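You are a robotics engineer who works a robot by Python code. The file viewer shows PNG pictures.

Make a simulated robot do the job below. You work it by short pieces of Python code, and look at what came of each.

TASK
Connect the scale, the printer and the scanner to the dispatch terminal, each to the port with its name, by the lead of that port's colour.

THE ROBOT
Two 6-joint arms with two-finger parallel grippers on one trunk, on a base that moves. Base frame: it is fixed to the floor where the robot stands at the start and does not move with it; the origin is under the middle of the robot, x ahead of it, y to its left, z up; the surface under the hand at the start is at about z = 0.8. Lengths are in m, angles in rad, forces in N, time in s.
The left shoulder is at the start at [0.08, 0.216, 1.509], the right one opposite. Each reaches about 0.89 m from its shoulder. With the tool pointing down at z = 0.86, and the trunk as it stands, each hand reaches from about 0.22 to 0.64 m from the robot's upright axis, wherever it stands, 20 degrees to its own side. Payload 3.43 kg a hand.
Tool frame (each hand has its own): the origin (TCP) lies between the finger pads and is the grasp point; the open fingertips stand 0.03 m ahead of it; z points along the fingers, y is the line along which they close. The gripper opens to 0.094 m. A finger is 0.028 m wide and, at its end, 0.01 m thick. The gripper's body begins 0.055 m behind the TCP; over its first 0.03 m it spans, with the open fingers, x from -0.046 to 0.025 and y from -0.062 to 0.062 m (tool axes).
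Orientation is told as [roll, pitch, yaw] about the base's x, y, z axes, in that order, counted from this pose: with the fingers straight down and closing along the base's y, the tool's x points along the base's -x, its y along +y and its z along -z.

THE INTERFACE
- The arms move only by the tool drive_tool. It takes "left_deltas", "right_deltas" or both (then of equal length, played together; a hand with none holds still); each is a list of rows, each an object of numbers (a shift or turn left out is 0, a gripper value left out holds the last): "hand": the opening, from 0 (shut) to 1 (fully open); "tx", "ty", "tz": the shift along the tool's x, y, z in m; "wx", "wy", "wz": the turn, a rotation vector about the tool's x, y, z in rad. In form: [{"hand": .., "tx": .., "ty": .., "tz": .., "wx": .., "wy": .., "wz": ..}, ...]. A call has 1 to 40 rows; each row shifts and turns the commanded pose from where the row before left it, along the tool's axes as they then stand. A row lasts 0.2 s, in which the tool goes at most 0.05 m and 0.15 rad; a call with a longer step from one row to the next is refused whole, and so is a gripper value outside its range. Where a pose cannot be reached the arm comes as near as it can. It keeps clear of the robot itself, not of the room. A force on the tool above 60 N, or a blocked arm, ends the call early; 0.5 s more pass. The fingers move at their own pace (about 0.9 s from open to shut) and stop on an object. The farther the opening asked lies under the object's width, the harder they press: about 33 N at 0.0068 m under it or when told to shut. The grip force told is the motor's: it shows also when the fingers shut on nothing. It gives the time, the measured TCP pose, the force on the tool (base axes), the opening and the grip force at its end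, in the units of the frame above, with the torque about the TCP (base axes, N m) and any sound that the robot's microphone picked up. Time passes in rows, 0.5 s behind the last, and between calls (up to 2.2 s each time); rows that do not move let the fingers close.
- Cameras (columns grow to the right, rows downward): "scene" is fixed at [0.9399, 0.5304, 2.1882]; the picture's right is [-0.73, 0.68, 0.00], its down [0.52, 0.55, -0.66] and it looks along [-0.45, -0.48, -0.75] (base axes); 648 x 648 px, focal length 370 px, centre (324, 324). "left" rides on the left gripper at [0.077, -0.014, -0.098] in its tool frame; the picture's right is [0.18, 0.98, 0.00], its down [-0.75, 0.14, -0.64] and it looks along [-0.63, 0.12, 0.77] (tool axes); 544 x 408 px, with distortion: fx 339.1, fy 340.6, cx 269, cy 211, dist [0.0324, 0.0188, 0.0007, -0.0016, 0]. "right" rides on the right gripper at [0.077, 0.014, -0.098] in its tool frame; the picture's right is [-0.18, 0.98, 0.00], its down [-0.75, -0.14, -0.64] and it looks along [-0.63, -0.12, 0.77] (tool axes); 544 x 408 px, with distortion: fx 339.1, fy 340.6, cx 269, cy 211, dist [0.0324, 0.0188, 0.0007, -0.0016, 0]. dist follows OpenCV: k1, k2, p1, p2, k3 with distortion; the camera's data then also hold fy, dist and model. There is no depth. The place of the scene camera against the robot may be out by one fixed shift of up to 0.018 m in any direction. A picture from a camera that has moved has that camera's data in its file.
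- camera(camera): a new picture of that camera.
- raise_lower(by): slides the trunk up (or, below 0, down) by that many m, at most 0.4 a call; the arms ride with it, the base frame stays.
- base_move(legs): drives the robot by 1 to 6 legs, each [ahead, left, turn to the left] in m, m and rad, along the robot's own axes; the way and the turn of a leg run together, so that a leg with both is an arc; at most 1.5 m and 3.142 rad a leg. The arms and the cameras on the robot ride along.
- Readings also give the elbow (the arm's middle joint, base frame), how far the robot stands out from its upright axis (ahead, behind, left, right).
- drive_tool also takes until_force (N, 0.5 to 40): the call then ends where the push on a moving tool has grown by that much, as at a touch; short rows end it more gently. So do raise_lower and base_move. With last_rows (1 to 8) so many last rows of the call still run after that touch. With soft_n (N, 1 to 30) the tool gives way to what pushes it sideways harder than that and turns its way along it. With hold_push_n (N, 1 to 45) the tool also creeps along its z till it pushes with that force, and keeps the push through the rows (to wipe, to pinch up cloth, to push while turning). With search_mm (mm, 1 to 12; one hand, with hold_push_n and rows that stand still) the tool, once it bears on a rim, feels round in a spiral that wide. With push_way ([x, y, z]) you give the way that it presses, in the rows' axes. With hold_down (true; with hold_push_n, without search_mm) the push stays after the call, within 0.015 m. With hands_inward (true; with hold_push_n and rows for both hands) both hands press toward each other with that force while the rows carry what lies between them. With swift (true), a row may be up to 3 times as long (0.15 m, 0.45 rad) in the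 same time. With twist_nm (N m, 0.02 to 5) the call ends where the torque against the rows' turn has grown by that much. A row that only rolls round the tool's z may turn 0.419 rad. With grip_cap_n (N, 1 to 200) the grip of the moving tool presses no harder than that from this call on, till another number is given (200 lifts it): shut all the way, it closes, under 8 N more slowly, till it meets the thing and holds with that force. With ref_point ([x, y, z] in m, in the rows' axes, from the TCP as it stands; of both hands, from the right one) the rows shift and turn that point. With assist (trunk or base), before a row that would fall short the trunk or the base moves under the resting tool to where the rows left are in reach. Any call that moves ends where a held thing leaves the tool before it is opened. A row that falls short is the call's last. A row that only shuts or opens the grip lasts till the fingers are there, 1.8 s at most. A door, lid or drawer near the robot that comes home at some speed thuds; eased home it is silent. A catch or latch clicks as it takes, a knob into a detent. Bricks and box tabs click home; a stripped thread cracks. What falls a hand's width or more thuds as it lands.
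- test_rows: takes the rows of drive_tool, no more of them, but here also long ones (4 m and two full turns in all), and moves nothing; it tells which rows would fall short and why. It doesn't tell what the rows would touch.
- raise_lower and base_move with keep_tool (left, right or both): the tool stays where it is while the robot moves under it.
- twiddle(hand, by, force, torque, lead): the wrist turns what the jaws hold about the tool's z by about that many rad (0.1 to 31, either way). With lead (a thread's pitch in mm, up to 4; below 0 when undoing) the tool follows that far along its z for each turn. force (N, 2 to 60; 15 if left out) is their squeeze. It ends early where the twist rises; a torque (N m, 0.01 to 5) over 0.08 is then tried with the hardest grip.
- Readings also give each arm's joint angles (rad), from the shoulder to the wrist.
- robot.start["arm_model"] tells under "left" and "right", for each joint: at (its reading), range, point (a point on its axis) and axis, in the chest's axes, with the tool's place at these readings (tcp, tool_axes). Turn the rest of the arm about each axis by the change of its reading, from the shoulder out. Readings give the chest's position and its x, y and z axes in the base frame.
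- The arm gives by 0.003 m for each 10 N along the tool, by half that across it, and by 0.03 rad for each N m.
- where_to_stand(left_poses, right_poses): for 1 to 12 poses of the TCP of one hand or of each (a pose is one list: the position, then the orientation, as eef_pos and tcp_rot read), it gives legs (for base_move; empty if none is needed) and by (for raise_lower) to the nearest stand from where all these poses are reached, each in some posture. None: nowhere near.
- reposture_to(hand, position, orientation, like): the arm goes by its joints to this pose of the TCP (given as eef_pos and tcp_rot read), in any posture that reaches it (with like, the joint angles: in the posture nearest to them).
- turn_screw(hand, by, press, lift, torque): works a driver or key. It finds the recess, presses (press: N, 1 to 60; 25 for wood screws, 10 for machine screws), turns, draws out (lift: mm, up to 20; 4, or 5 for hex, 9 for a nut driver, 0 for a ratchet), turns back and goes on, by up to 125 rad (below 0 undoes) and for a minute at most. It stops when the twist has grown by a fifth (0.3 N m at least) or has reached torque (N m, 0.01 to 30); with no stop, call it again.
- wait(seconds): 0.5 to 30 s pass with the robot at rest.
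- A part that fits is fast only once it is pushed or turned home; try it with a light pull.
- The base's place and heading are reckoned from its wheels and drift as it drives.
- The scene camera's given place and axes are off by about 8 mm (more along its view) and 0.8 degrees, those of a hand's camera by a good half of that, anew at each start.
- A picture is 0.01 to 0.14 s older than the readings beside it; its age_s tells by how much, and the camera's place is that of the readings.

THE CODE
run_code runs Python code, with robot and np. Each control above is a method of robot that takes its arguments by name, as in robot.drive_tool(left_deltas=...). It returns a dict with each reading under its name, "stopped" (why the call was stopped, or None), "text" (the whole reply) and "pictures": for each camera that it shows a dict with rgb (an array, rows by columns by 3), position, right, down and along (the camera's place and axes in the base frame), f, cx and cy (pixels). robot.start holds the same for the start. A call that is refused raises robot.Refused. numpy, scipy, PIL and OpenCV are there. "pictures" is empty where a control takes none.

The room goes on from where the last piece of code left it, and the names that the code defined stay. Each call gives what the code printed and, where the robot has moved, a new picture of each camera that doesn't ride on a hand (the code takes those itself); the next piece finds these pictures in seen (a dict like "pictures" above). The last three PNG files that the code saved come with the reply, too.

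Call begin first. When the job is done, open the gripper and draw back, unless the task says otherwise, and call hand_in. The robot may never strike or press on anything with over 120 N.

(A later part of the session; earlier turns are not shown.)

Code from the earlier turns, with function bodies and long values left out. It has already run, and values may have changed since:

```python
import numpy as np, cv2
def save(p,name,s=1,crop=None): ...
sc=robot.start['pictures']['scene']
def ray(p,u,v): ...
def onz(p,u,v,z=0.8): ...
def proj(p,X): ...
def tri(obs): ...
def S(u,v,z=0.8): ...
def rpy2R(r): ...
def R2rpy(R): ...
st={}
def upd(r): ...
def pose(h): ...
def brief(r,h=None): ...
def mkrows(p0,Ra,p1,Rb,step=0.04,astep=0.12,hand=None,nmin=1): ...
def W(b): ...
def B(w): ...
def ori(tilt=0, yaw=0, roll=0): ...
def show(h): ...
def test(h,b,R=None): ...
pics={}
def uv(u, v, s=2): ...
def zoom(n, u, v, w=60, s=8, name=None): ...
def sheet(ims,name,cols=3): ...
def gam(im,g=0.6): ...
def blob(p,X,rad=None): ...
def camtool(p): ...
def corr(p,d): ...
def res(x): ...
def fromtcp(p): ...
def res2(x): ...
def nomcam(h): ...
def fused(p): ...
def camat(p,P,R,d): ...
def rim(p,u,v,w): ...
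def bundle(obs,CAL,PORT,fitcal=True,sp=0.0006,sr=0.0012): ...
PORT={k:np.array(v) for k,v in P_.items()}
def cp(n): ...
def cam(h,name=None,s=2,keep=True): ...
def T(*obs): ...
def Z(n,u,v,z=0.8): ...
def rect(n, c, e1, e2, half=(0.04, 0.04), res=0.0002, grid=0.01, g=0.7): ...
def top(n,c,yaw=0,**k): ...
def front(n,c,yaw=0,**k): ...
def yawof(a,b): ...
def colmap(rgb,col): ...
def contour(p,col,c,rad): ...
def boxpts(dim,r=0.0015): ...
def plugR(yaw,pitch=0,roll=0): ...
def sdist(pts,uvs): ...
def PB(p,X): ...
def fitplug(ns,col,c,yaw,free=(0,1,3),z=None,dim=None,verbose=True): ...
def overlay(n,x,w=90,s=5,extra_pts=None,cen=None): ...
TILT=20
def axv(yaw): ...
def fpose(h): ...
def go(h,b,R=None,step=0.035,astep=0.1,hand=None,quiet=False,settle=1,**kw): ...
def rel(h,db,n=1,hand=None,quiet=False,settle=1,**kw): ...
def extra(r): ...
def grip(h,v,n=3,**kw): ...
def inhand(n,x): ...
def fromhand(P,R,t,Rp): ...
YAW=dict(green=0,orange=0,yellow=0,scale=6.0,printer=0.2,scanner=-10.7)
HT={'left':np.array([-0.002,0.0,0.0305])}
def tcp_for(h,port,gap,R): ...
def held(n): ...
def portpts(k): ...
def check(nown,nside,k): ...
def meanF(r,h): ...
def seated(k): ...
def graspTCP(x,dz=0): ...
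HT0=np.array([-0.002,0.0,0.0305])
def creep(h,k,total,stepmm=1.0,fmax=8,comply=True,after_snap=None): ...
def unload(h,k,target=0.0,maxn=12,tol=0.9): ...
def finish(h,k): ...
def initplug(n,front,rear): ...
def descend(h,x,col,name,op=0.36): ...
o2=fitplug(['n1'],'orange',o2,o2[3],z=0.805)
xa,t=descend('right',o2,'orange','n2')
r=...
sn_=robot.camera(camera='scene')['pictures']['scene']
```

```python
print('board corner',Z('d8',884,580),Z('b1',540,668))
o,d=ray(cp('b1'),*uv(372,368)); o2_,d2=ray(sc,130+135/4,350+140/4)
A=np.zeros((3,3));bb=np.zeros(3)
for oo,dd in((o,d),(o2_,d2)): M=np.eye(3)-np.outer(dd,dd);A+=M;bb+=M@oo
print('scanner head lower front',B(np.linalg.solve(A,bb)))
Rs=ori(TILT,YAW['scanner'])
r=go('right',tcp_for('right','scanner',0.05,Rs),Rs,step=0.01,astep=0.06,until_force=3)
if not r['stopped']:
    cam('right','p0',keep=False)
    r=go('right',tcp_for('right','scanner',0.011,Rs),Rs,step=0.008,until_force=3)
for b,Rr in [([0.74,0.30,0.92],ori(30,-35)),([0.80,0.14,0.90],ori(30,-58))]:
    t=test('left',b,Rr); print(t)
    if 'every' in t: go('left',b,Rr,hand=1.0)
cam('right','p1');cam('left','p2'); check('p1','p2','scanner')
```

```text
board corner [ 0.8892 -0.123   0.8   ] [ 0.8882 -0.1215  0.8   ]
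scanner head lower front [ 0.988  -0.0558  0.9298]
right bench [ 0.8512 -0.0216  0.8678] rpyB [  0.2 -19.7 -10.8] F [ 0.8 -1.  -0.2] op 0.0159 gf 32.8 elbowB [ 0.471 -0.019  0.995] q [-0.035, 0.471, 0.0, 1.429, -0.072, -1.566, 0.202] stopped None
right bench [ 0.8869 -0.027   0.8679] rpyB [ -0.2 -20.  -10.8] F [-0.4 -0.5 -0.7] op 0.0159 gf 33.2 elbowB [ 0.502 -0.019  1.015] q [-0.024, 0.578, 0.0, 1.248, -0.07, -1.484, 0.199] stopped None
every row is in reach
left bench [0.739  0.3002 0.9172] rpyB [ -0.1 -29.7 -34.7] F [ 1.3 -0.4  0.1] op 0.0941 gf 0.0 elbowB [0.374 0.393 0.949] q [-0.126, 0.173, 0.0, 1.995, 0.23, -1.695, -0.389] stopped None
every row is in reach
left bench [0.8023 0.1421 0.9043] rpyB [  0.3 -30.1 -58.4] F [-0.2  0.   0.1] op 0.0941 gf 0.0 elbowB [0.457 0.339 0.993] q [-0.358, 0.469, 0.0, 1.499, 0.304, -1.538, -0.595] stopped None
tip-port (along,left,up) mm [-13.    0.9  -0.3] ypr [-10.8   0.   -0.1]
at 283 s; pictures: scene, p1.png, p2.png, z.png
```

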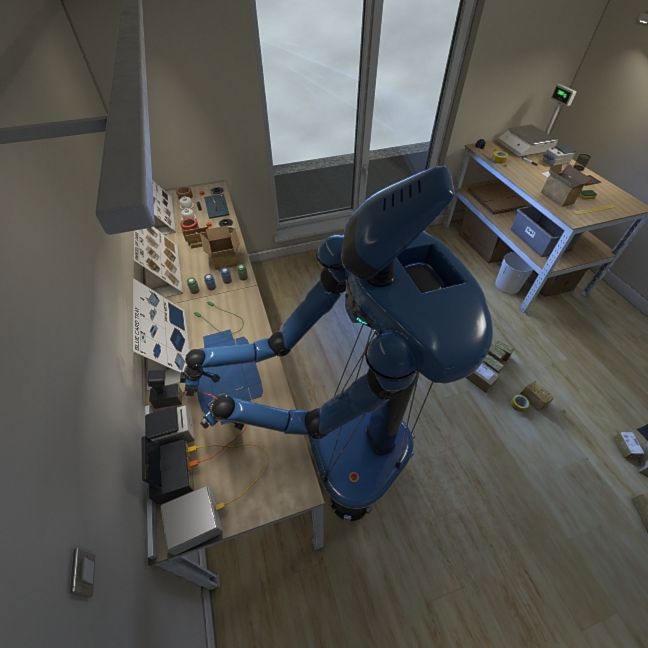

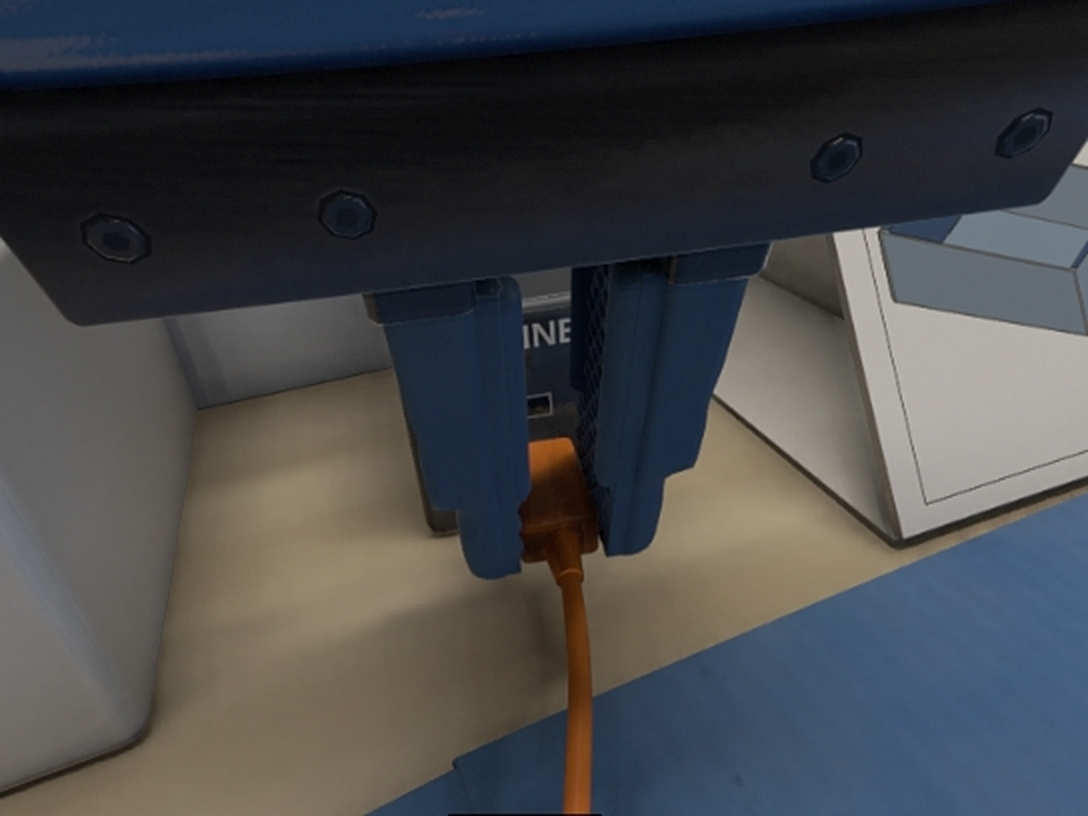

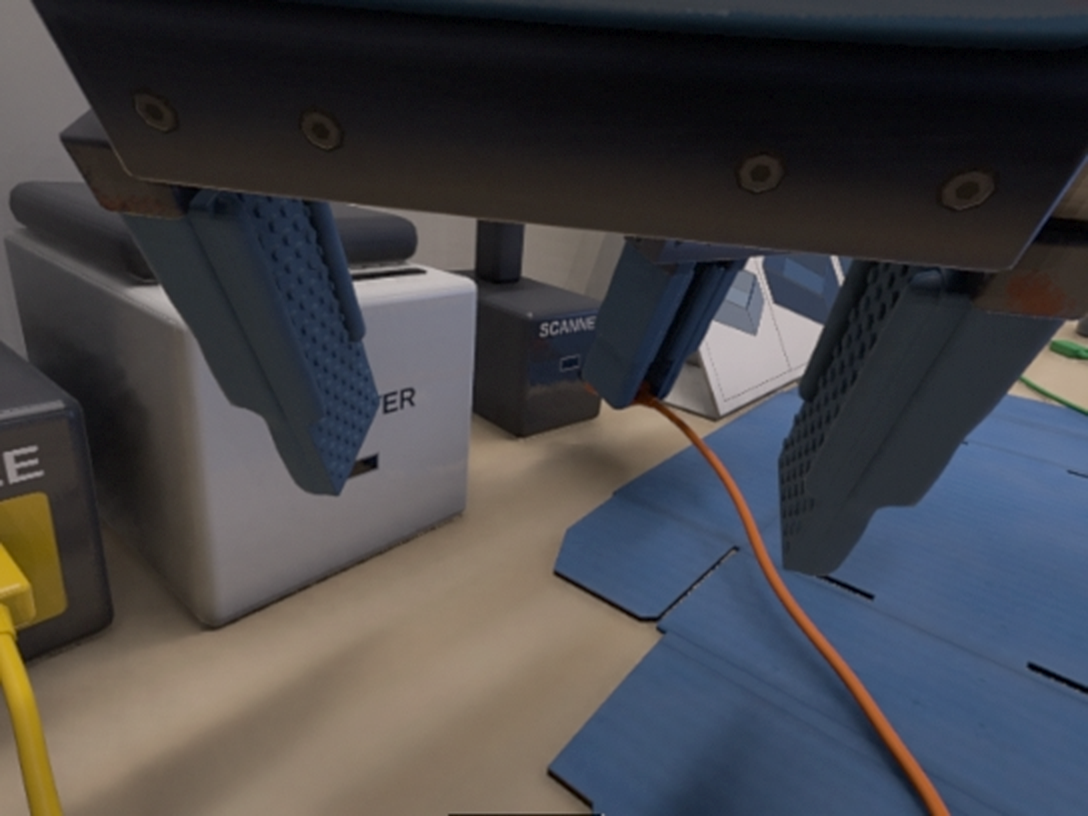

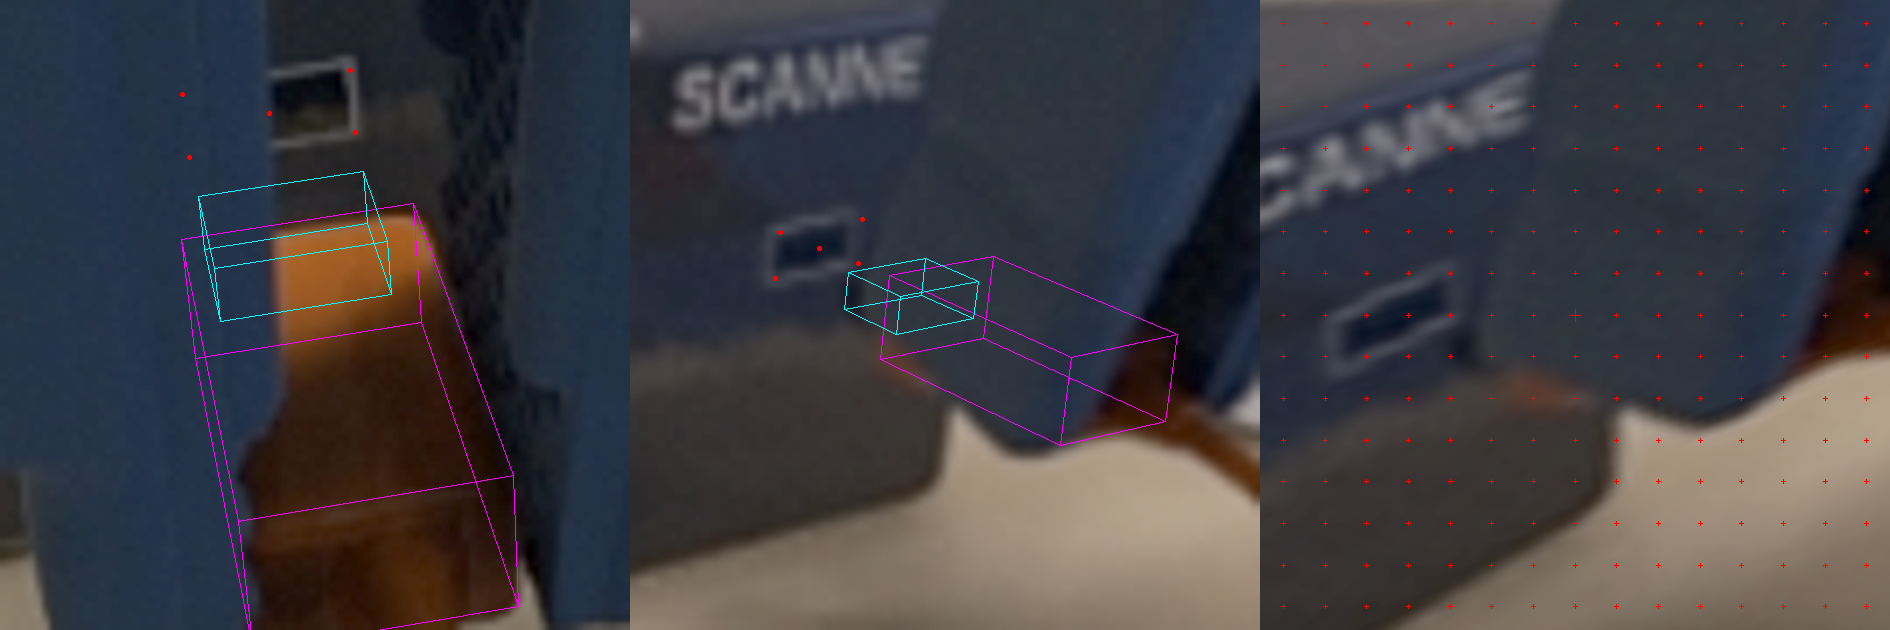

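```python
print(yawof(Z('n4',252,421),Z('n4',364,373)),yawof(Z('p2',526,436),Z('p2',595,416)))
Rk=plugR(YAW['scanner'])
rel('right',Rk@np.array([0.009,-0.0008,0.0009]),n=4)
creep('right','scanner',14,1.0,5)
cam('right','p3',keep=False);cam('left','p4',keep=False); check('p3','p4','scanner')
def shift(a,b,box):
    A=cv2.cvtColor(np.ascontiguousarray(pics[a]['rgb'][::-1,::-1]),cv2.COLOR_RGB2GRAY).astype(np.float32);Bb=cv2.cvtColor(np.ascontiguousarray(pics[b]['rgb'][::-1,::-1]),cv2.COLOR_RGB2GRAY).astype(np.float32)
    x0,y0,x1,y1=[v//2 for v in box]; return np.round(cv2.phaseCorrelate(A[y0:y1,x0:x1].copy(),Bb[y0:y1,x0:x1].copy(),cv2.createHanningWindow((x1-x0,y1-y0),cv2.CV_32F))[0],2)
print('scanner shift px',shift('p2','p4',(476,400,560,460)),shift('p2','p4',(460,225,550,300)))
```

```text
-11.459318883994252 -6.672061558718069
right bench [ 0.8974 -0.0301  0.8678] rpyB [ -0.1 -20.1 -10.8] F [ 1.3 -0.4 -0.1] op 0.0159 gf 33.0 elbowB [ 0.513 -0.022  1.022] q [-0.019, 0.609, 0.0, 1.199, -0.07, -1.464, 0.195] stopped None
1.0 tip [-1.5 -0.   1.4] F [ 0.3 -0.1  0.1] op 0.0159 None []
2.0 tip [-2.   0.4  1.2] F [ 0.1  0.1 -0.2] op 0.0159 None []
3.0 tip [-0.2  1.   1.9] F [-0.2  0.6 -2.4] op 0.0159 None []
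4.0 tip [-0.   1.   1.8] F [-1.1  0.2 -1.5] op 0.0159 None []
5.0 tip [0.8 0.9 0.8] F [-1.3  0.5  0.2] op 0.0159 None []
6.0 tip [1.5 0.8 1.3] F [-2.5  0.3 -1. ] op 0.0159 None []
7.0 tip [2.2 0.5 0.9] F [-4.   0.5 -0.9] op 0.0159 None []
8.0 tip [2.3 0.5 0.9] F [-5.5  0.6 -0.9] op 0.0159 None []
tip-port (along,left,up) mm [2.3 0.5 0.9] ypr [-10.7  -0.4  -0. ]
scanner shift px [ 0.48 -0.25] [ 0.83 -0.01]
at 292 s; pictures: scene, z.png
```

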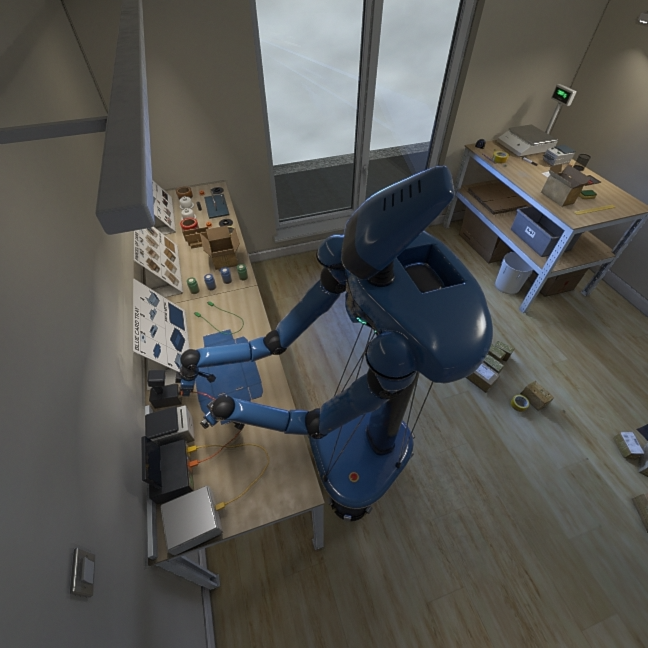

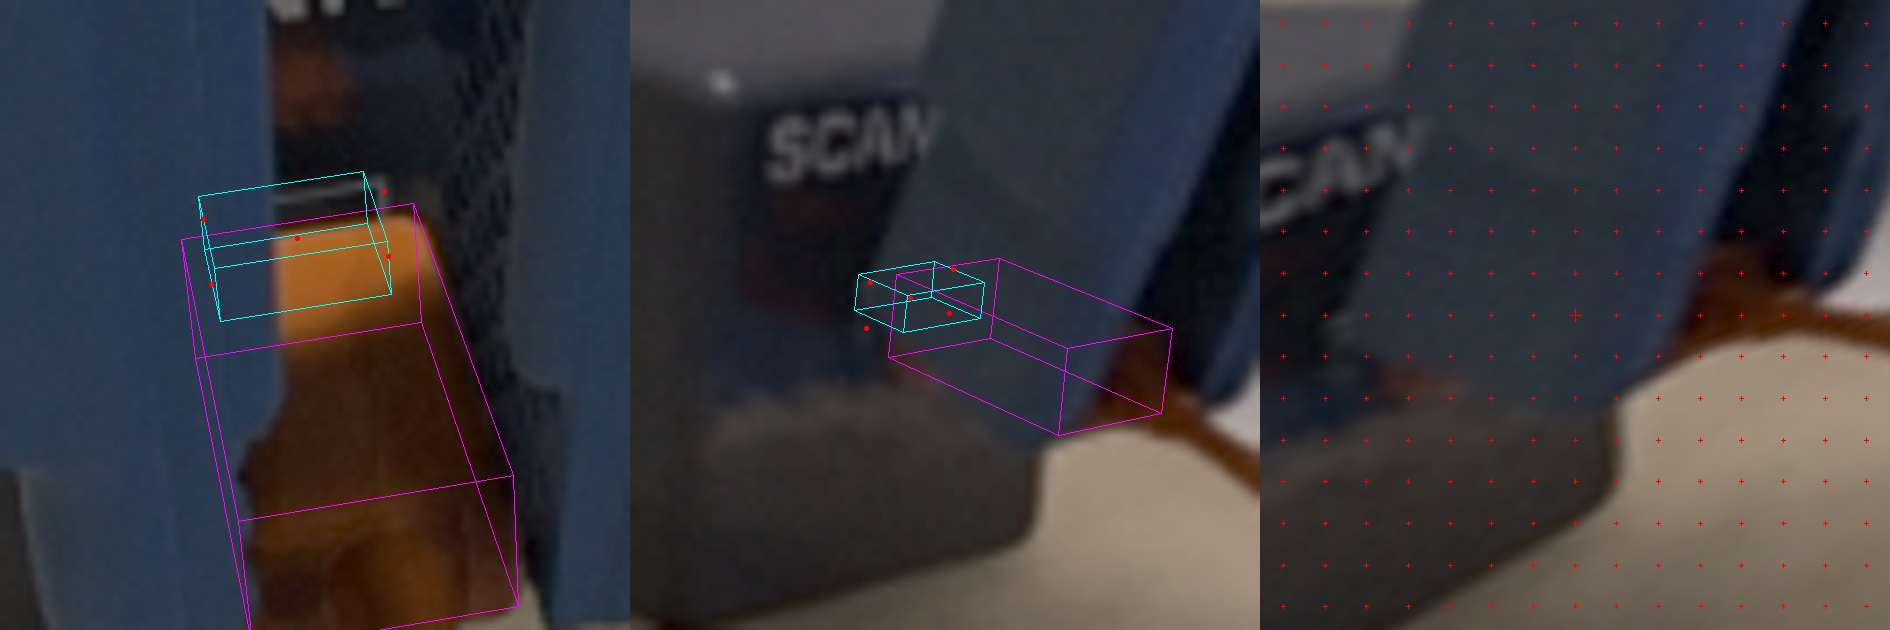

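```python
sn=creep('right','scanner',15,1.0,13.5); print(sn)
cam('right','p3',keep=False);cam('left','p4'); check('p3','p4','scanner')
print('scanner shift px',shift('p2','p4',(476,400,560,460)),shift('p2','p4',(460,225,550,300)),'printer',shift('p2','p4',(400,480,500,560)))
```

```text
1.0 tip [4.2 0.4 1. ] F [-5.9  0.8  0.7] op 0.0159 None []
2.0 tip [3.8 0.5 0.5] F [-6.9 -0.7  1.1] op 0.0159 None []
3.0 tip [3.7 0.4 0.7] F [-8.2  0.3  1.6] op 0.0159 None []
4.0 tip [3.9 0.5 0.5] F [-8.6  0.9  0.4] op 0.0159 None []
5.0 tip [4.1 1.2 0.2] F [-10.    1.   -0.2] op 0.0159 None []
6.0 tip [4.4 1.3 0.2] F [-11.    1.2   1.3] op 0.0159 None []
7.0 tip [7.2 0.4 1. ] F [-10.6   1.3  -0.3] op 0.0159 None []
8.0 tip [7.9 0.6 1. ] F [-9.4  0.2 -0.5] op 0.0159 None ['heard: snap']
9.0 tip [8.2 0.6 1. ] F [-9.2  0.7 -0.4] op 0.0159 None []
10.0 tip [8.3 0.8 0.7] F [-11.8  -0.6  -0. ] op 0.0159 None []
11.0 tip [9.4 1.7 0.9] F [-12.6  -0.5  -0. ] op 0.0159 None []
12.0 tip [9.8 1.3 0.7] F [-13.3  -0.3   0.2] op 0.0159 None []
13.0 tip [10.4  0.3  0.6] F [-12.7  -0.5   0. ] op 0.0159 None []
14.0 tip [10.9  1.2  0.7] F [-13.5   0.9   0.2] op 0.0159 None []
True
tip-port (along,left,up) mm [10.9  1.2  0.7] ypr [-10.5  -0.9  -0. ]
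scanner shift px [ 0.42 -0.06] [-0.51  0.33] printer [ 0.06 -0.24]
at 304 s; pictures: scene, p4.png, z.png
```

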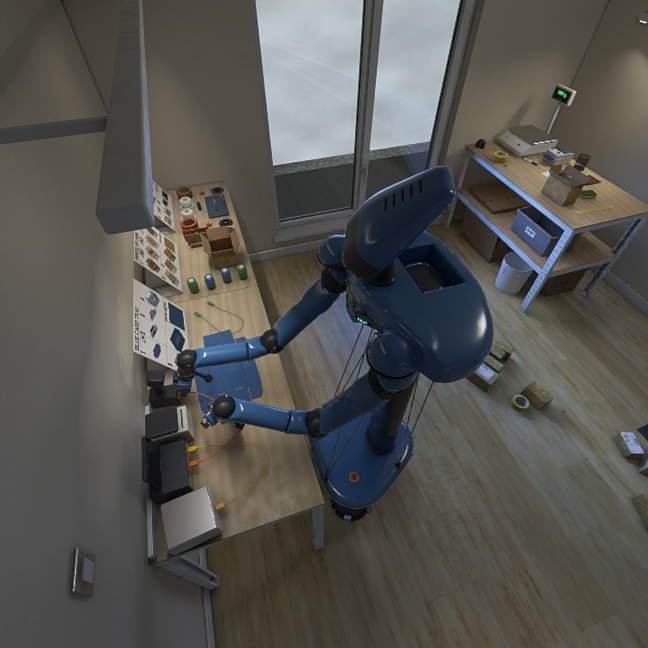

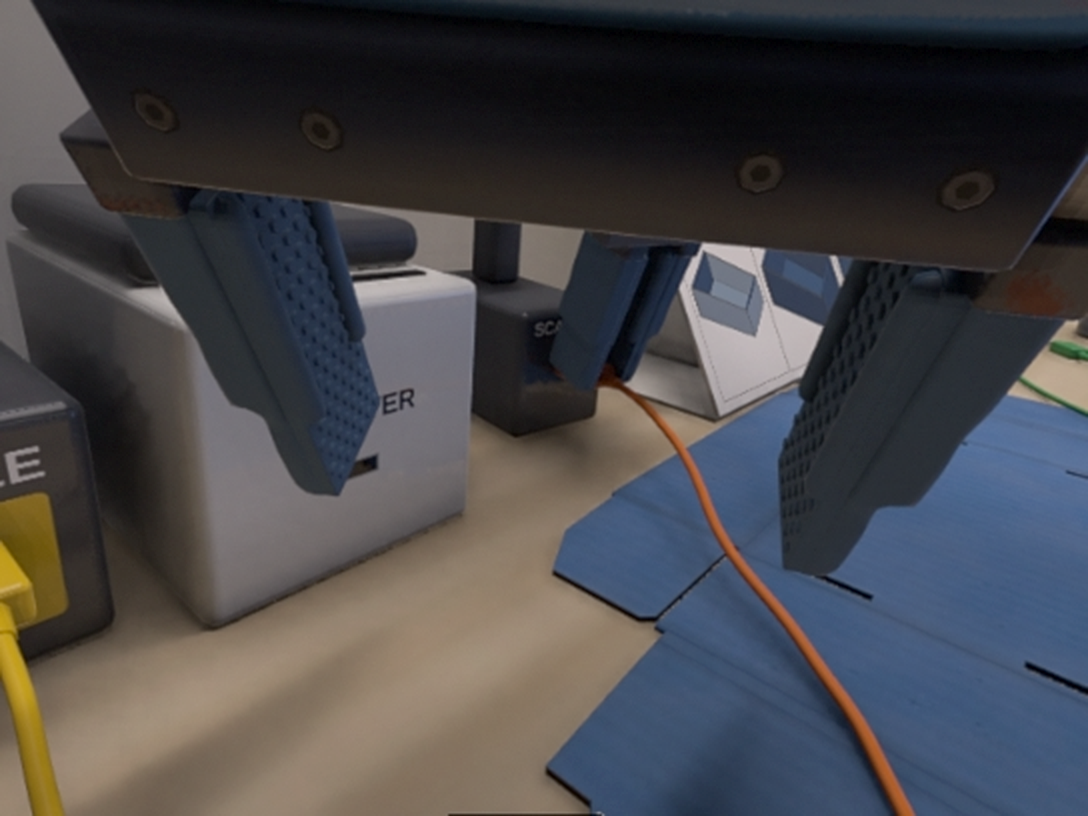

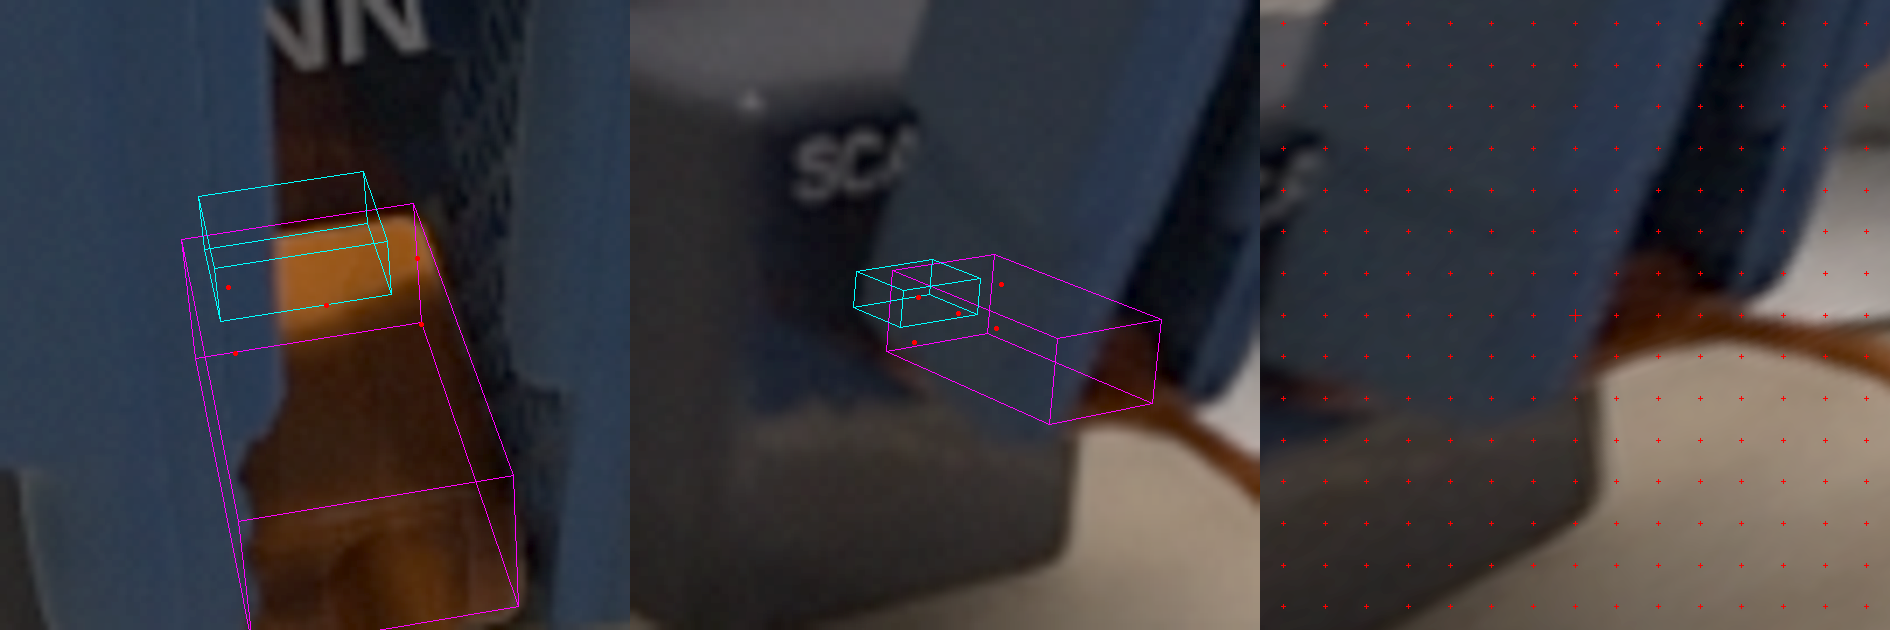

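```python
def finish(h,k):
    unload(h,k,2.0,tol=1.3,maxn=9); print('neutral'); unload(h,k,-0.5,tol=1.2,maxn=6)
    grip(h,0.33,n=2)
    rel(h,-axv(YAW[k])*0.012+np.array([0,0,0.035]),n=4)
    rel(h,-axv(YAW[k])*0.04+np.array([0,0,0.01]),n=3)
finish('right','scanner')
cam('right','p5');cam('left','p6')
xs=fitplug(['p5','p6'],'orange',seated('scanner'),YAW['scanner'],free=(0,1,2,3,4)); print(plugR(YAW['scanner']).T@(xs[:3]-PORT['scanner']))
sheet([overlay('p5',xs,w=80,s=7),overlay('p6',xs,w=70,s=8),gam(zoom('p6',580,370,70,8),0.5)],'z.png')
```

```text
tip [11.   1.2  0.7] F [-13.9   1.    0.4]
tip [11.5  1.8  1.1] F [-9.3  0.8 -0.4]
tip [11.5  1.1  1.1] F [-5.5  0.3 -1. ]
tip [11.3  1.2  1.1] F [-1.5 -0.1 -1.6]
tip [11.   1.   1.1] F [ 0.9 -0.3 -2.1]
tip [11.1  2.   1.2] F [ 2.1 -0.4  0.6]
neutral
tip [11.1  2.   1.1] F [ 2.6 -0.5  1.6]
tip [11.3  1.6  0.9] F [ 0.3 -0.1 -0.4]
right bench [ 0.9114 -0.0305  0.8691] rpyB [ -0.2 -19.9 -10.7] F [-0.1 -0.6  0.3] op 0.0308 gf 0.0 elbowB [ 0.526 -0.022  1.035] q [-0.016, 0.66, 0.0, 1.107, -0.068, -1.426, 0.194] stopped None
  >> left_mean force: [-0.2, 0.28, 0.03]
  >> right_mean force: [-0.41, 0.06, 0.04]
right bench [ 0.9003 -0.0281  0.9038] rpyB [ -0.2 -19.9 -10.7] F [-0.3  0.2 -1.1] op 0.0308 gf 0.1 elbowB [ 0.52  -0.019  1.03 ] q [-0.023, 0.637, 0.0, 1.258, -0.07, -1.555, 0.19] stopped None
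right bench [ 0.8606 -0.0217  0.9136] rpyB [ -0.2 -19.9 -10.7] F [-0.4  0.2  0. ] op 0.0308 gf 0.0 elbowB [ 0.491 -0.018  1.007] q [-0.035, 0.532, 0.0, 1.473, -0.073, -1.667, 0.194] stopped None
plug [ 0.9235 -0.0327  0.8411 -6.3624 12.6835  0.      0.029   0.016   0.01  ] rms 0.79 [85, 49]
[-0.014   0.0019  0.0016]
at 316 s; pictures: scene, p5.png, p6.png, z.png
```

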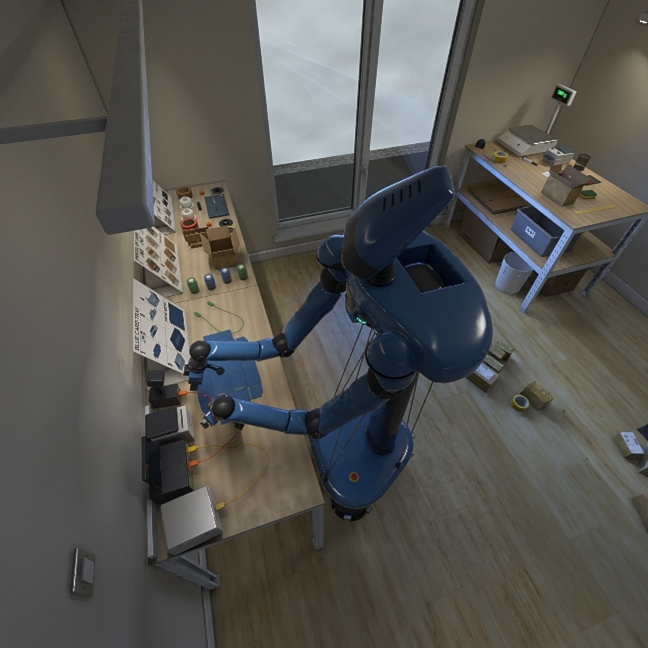

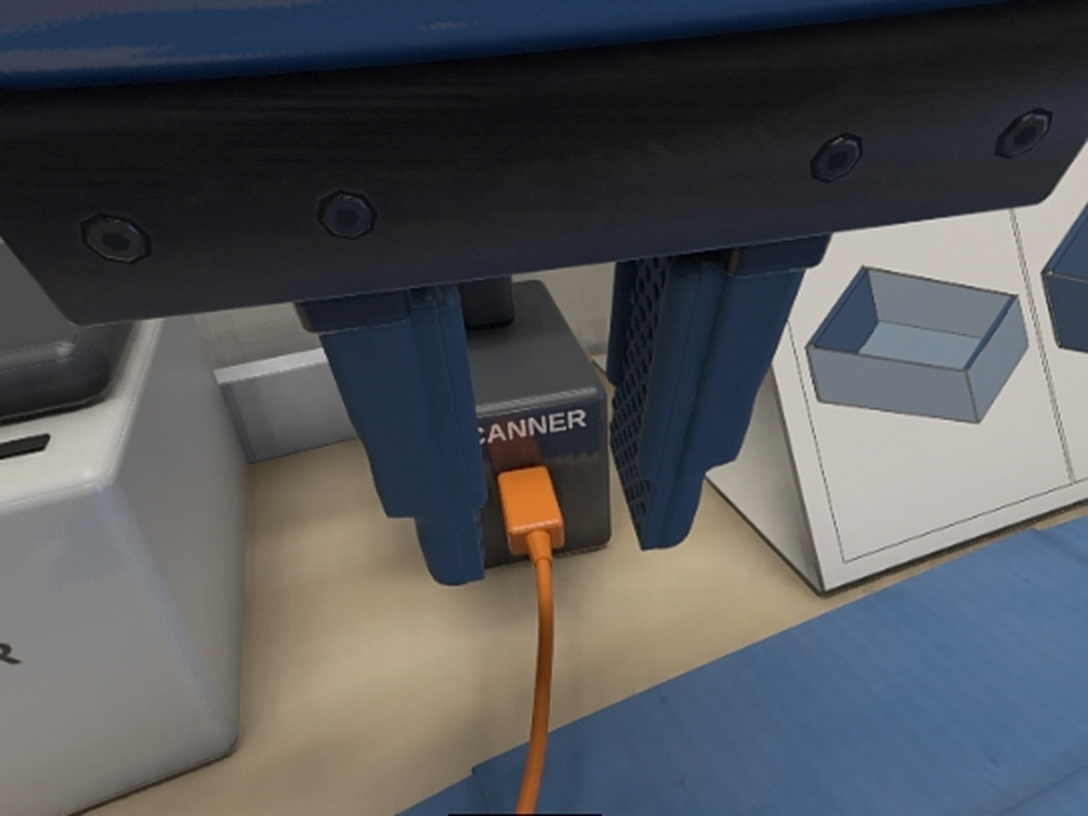

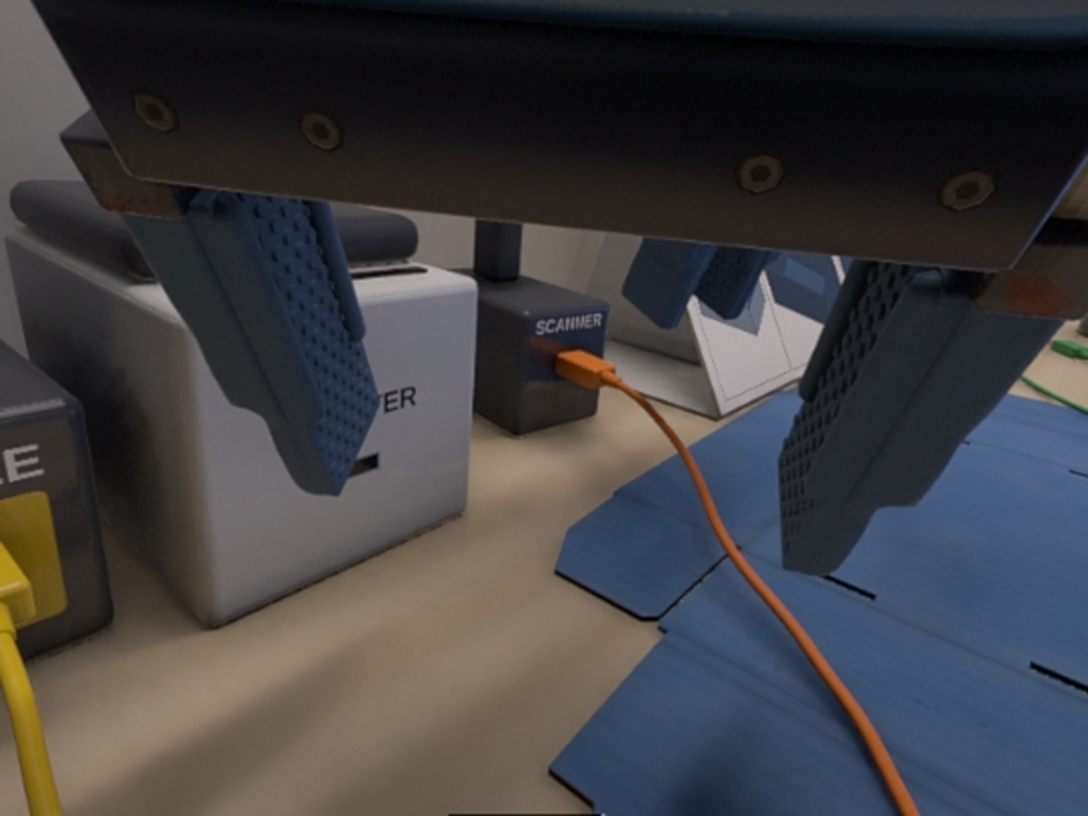

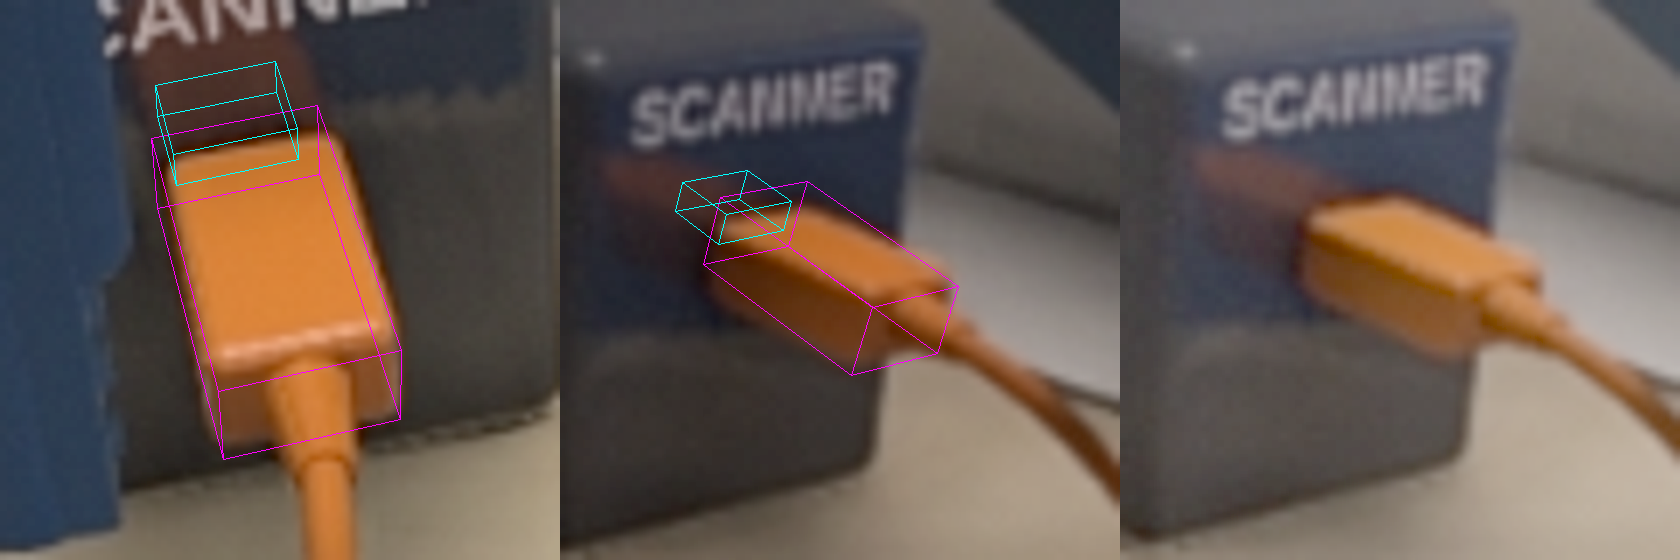

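```python
go('left',[0.73,0.38,0.93],ori(25,0))
go('right',[0.73,0.0,0.93],ori(25,0))
r=upd(robot.raise_lower(by=0.1)); print(r['stands out'],B(st['chest position']))
sn_=robot.camera(camera='scene')['pictures']['scene']; save(sn_,'sc.png',3,(130,230,450,560))
print('green',B(S(302,161)),B(S(262,193)),B(S(400,215)),B(S(345,250)))
print('jars',B(S(253,120)),B(S(303,108)),'board',B(S(248,385)),B(S(200,160)))
print('base front',B(onz(sn_,310,430,0.1)),B(onz(sn_,333,505,0.05)),'leg',B(onz(sn_,318,548,0)))
```

```text
left bench [0.7291 0.3794 0.9282] rpyB [ -0.4 -25.    0.1] F [-0.3  0.8  0.3] op 0.0941 gf 0.1 elbowB [0.375 0.401 0.948] q [-0.068, 0.168, 0.0, 2.072, -0.026, -1.803, 0.063] stopped None
right bench [ 0.7322 -0.      0.9305] rpyB [ -0. -25.   0.] F [ 0.  -0.5  0.3] op 0.0308 gf 0.0 elbowB [ 0.371 -0.018  0.947] q [-0.068, 0.176, 0.0, 2.061, -0.026, -1.801, 0.051] stopped None
[0.564, 0.394, 0.361, 0.359] [0.1949 0.1933 1.396 ]
green [ 0.773  -0.5859  0.8   ] [ 0.8463 -0.5302  0.8   ] [ 0.632  -0.4087  0.8   ] [ 0.7299 -0.3607  0.8   ]
jars [ 0.8451 -0.7173  0.8   ] [ 0.7556 -0.7215  0.8   ] board [ 0.9017 -0.1457  0.8   ] [ 0.9418 -0.643   0.8   ]
base front [ 0.404  -0.0749  0.1   ] [0.4025 0.3505 0.05  ] leg [0.5368 0.5087 0.    ]
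at 321 s; pictures: scene, sc.png
```

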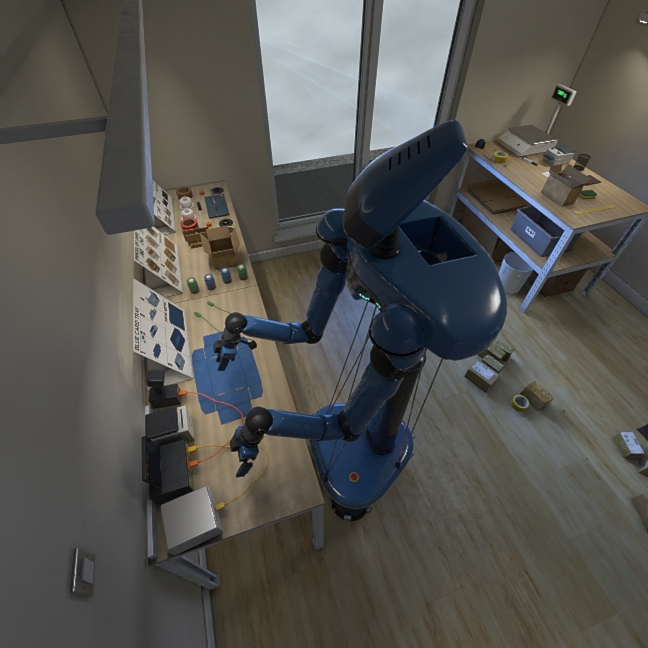

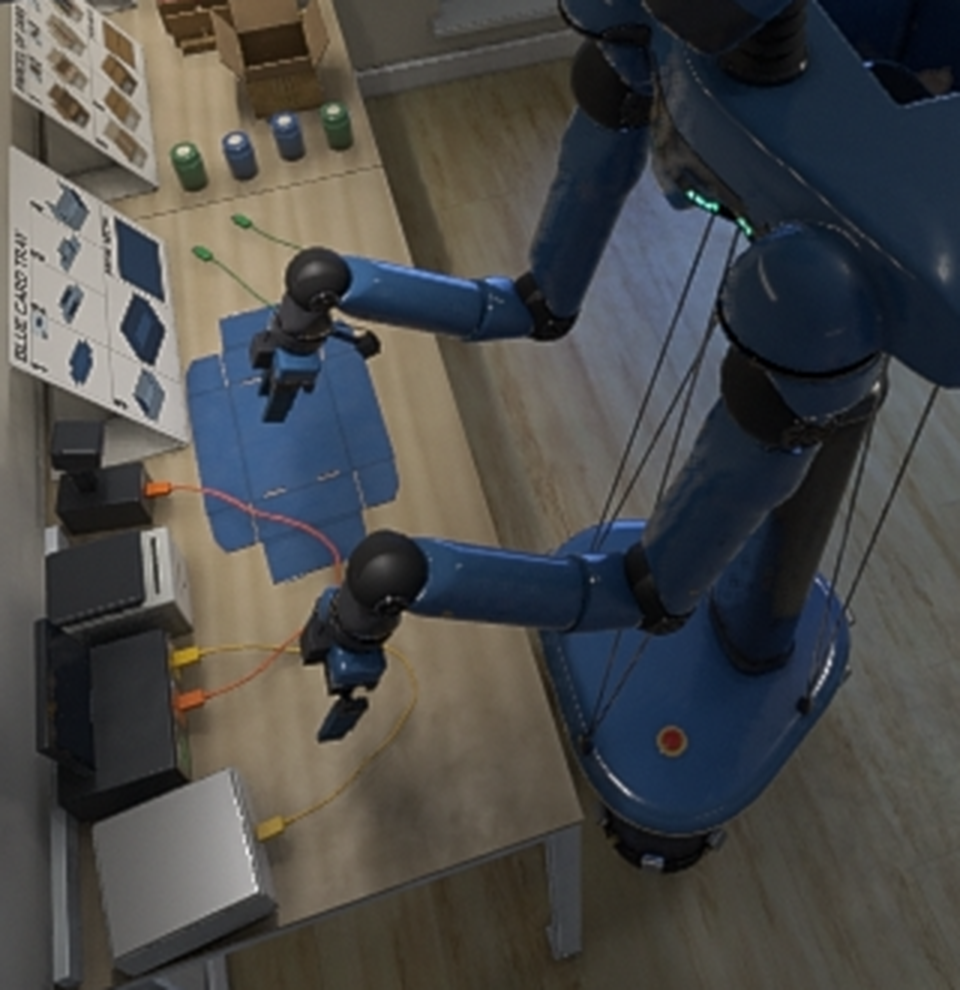

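```python
r=upd(robot.base_move(legs=[[0,-0.63,0]])); print(r['stopped'],r['robot x, y, heading'],B(st['chest position'])); extra(r)
show('left');show('right')
go('left',[0.76,-0.42,0.92],ori(20,-45),hand=0.5)
cam('left','q1');
```

```text
None [-0.0071, -0.4535, -0.451] [ 0.1864 -0.4114  1.3976]
left bench [ 0.7242 -0.2299  1.0285] rpyB [ -0.3 -24.9  -0.5] F [ 0.2 -0.5  0.7] op 0.0941 gf 0.1 elbowB [ 0.367 -0.206  1.044] q [-0.07, 0.173, 0.0, 2.073, -0.028, -1.812, 0.061] stopped None
right bench [ 0.7223 -0.6088  1.0303] rpyB [  0.1 -25.   -0.3] F [0.1 0.  0. ] op 0.0308 gf 0.1 elbowB [ 0.367 -0.623  1.048] q [-0.068, 0.18, 0.0, 2.066, -0.026, -1.81, 0.051] stopped None
left bench [ 0.7597 -0.4207  0.9208] rpyB [  0.2 -19.9 -45. ] F [-0.3  0.8  0.4] op 0.0472 gf 0.1 elbowB [ 0.413 -0.257  1.07 ] q [-0.36, 0.344, 0.0, 1.487, 0.134, -1.511, -0.398] stopped None
at 328 s; pictures: scene, q1.png
```

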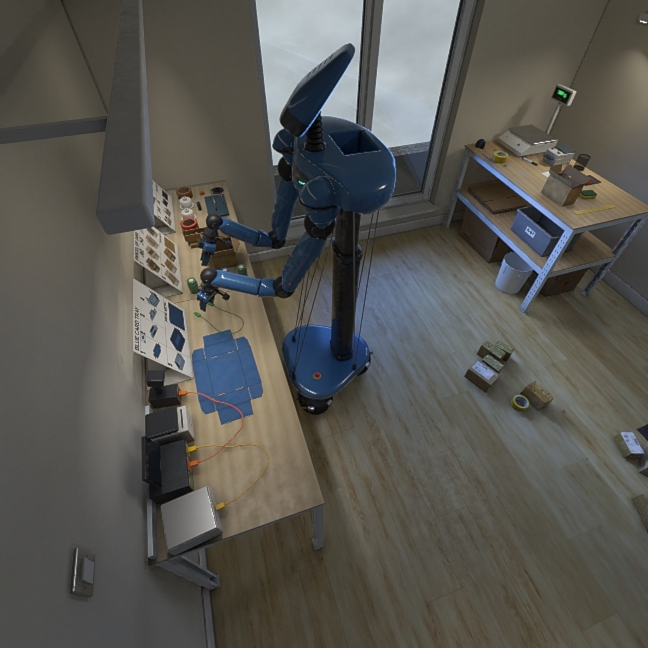

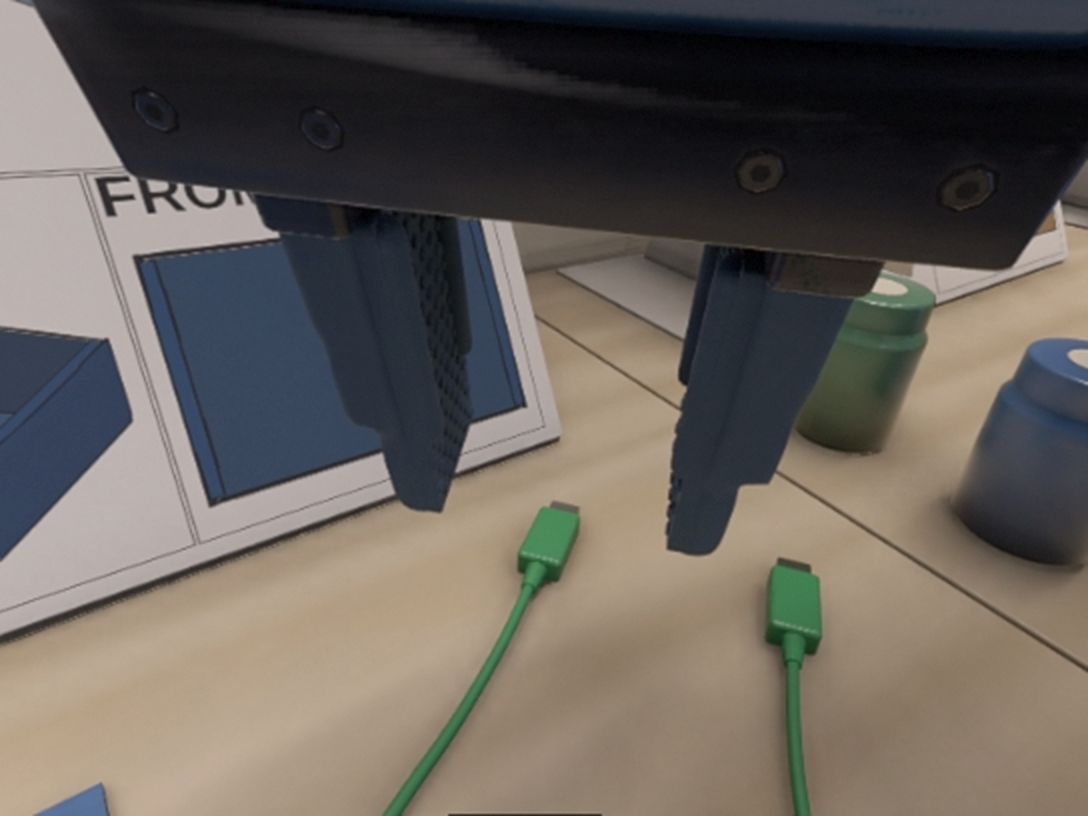

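```python
g2=initplug('q1',(559,511),(538,560)); g1=initplug('q1',(795,570),(793,624)); print(g2,g1)
g2=fitplug(['q1'],'green',g2,g2[3],z=0.805); g1=fitplug(['q1'],'green',g1,g1[3],z=0.805)
sheet([overlay('q1',g2),overlay('q1',g1)],'z.png')
print('board',Z('q1',560,441),Z('q1',5,640),'jars',Z('q1',845,452),Z('q1',1040,562))
print(test('left',graspTCP(g2),ori(TILT,g2[3])))
```

```text
[  0.825   -0.4704   0.805  -51.4565   0.       0.       0.029    0.016
   0.01  ] [  0.7549  -0.5256   0.805  -54.3948   0.       0.       0.029    0.016
   0.01  ]
plug [  0.8264  -0.4717   0.805  -52.4228   0.       0.       0.029    0.016
   0.01  ] rms 0.31 [86]
plug [  0.7546  -0.5267   0.805  -53.1093   0.       0.       0.029    0.016
   0.01  ] rms 0.46 [102]
board [ 0.8848 -0.52    0.8   ] [ 0.8858 -0.3049  0.8   ] jars [ 0.8057 -0.6358  0.8   ] [ 0.7194 -0.6355  0.8   ]
every row is in reach
at 328 s; pictures: scene, z.png
```

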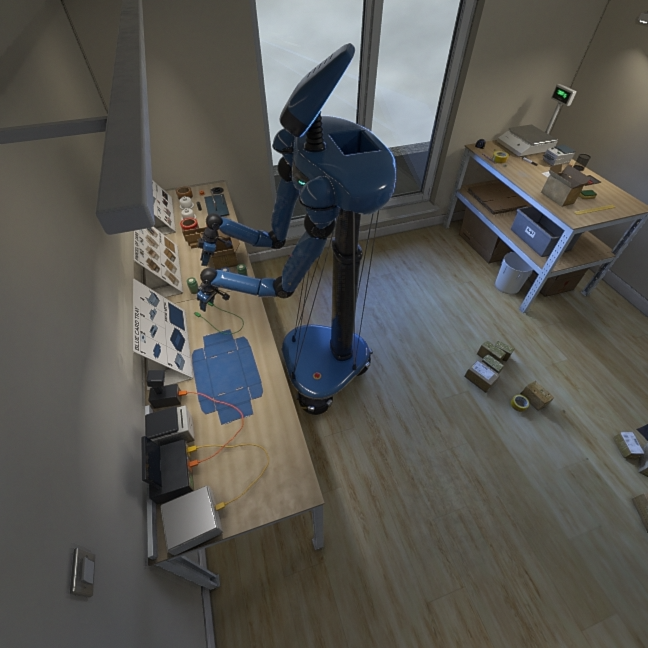

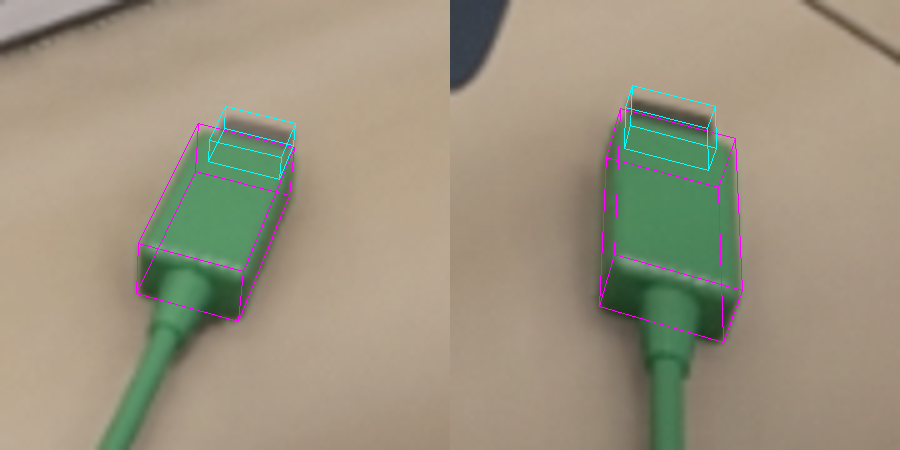

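```python
go('left',graspTCP(g2,0.035),ori(TILT,g2[3]),hand=0.36)
cam('left','q2',keep=False); g2=fitplug(['q2'],'green',g2,g2[3],z=0.805)
xa,t=descend('left',g2,'green','q3')
grip('left',0.0)
rel('left',[-0.003,0.003,0.04],n=4)
cam('left','q4')
HT['left']=HT0.copy()
sheet([overlay('q3',xa),overlay('q4',held('q4')),overlay('k4',held('k4')),overlay('i3',held('i3'))],'z.png',cols=4)
```

```text
left bench [ 0.819  -0.461   0.8696] rpyB [  0.2 -20.1 -52.1] F [-0.8 -0.5 -0.2] op 0.034 gf 0.0 elbowB [ 0.486 -0.286  1.117] q [-0.375, 0.586, 0.0, 0.934, 0.18, -1.216, -0.557] stopped None
plug [  0.8258  -0.4711   0.805  -53.051    0.       0.       0.029    0.016
   0.01  ] rms 0.24 [143]
plug [  0.8268  -0.472    0.805  -53.2777   0.       0.       0.029    0.016
   0.01  ] rms 0.39 [142]
corr [ 0.0005 -0.0019 -0.007 ]
left bench [ 0.8177 -0.4635  0.8325] rpyB [ -0.1 -20.1 -53.3] F [ 0.1 -0.2  1. ] op 0.034 gf 0.3 elbowB [ 0.498 -0.293  1.127] q [-0.375, 0.63, 0.0, 0.738, 0.204, -1.073, -0.613] stopped stopped in row 10 (left hand): the force on the tool changed by as much as was asked; the commanded pose now lies on the row's line, as far along as the tool got
  >> stopped in row 10 (left hand): the force on the tool changed by as much as was asked; the commanded pose now lies on the row's line, as far along as the tool got
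plug [  0.8263  -0.4719   0.805  -53.0637   0.       0.       0.029    0.016
   0.01  ] rms 0.33 [145]
in tool [-0.0014  0.0008  0.0305]
left bench [ 0.8188 -0.4635  0.8349] rpyB [ -0.2 -20.2 -53.3] F [ 0.4 -0.3  0.4] op 0.0158 gf 33.1 elbowB [ 0.495 -0.291  1.124] q [-0.375, 0.63, 0.0, 0.745, 0.204, -1.079, -0.614] stopped None
  >> left_mean force: [0.0, -0.11, -0.16]
  >> right_mean force: [-0.16, 0.33, 0.07]
left bench [ 0.8146 -0.4597  0.8748] rpyB [ -0.2 -20.2 -53.3] F [ 0.4 -0.3 -1.1] op 0.0158 gf 33.3 elbowB [ 0.483 -0.286  1.111] q [-0.37, 0.572, 0.0, 0.974, 0.19, -1.248, -0.581] stopped None
at 336 s; pictures: scene, q4.png, z.png
```

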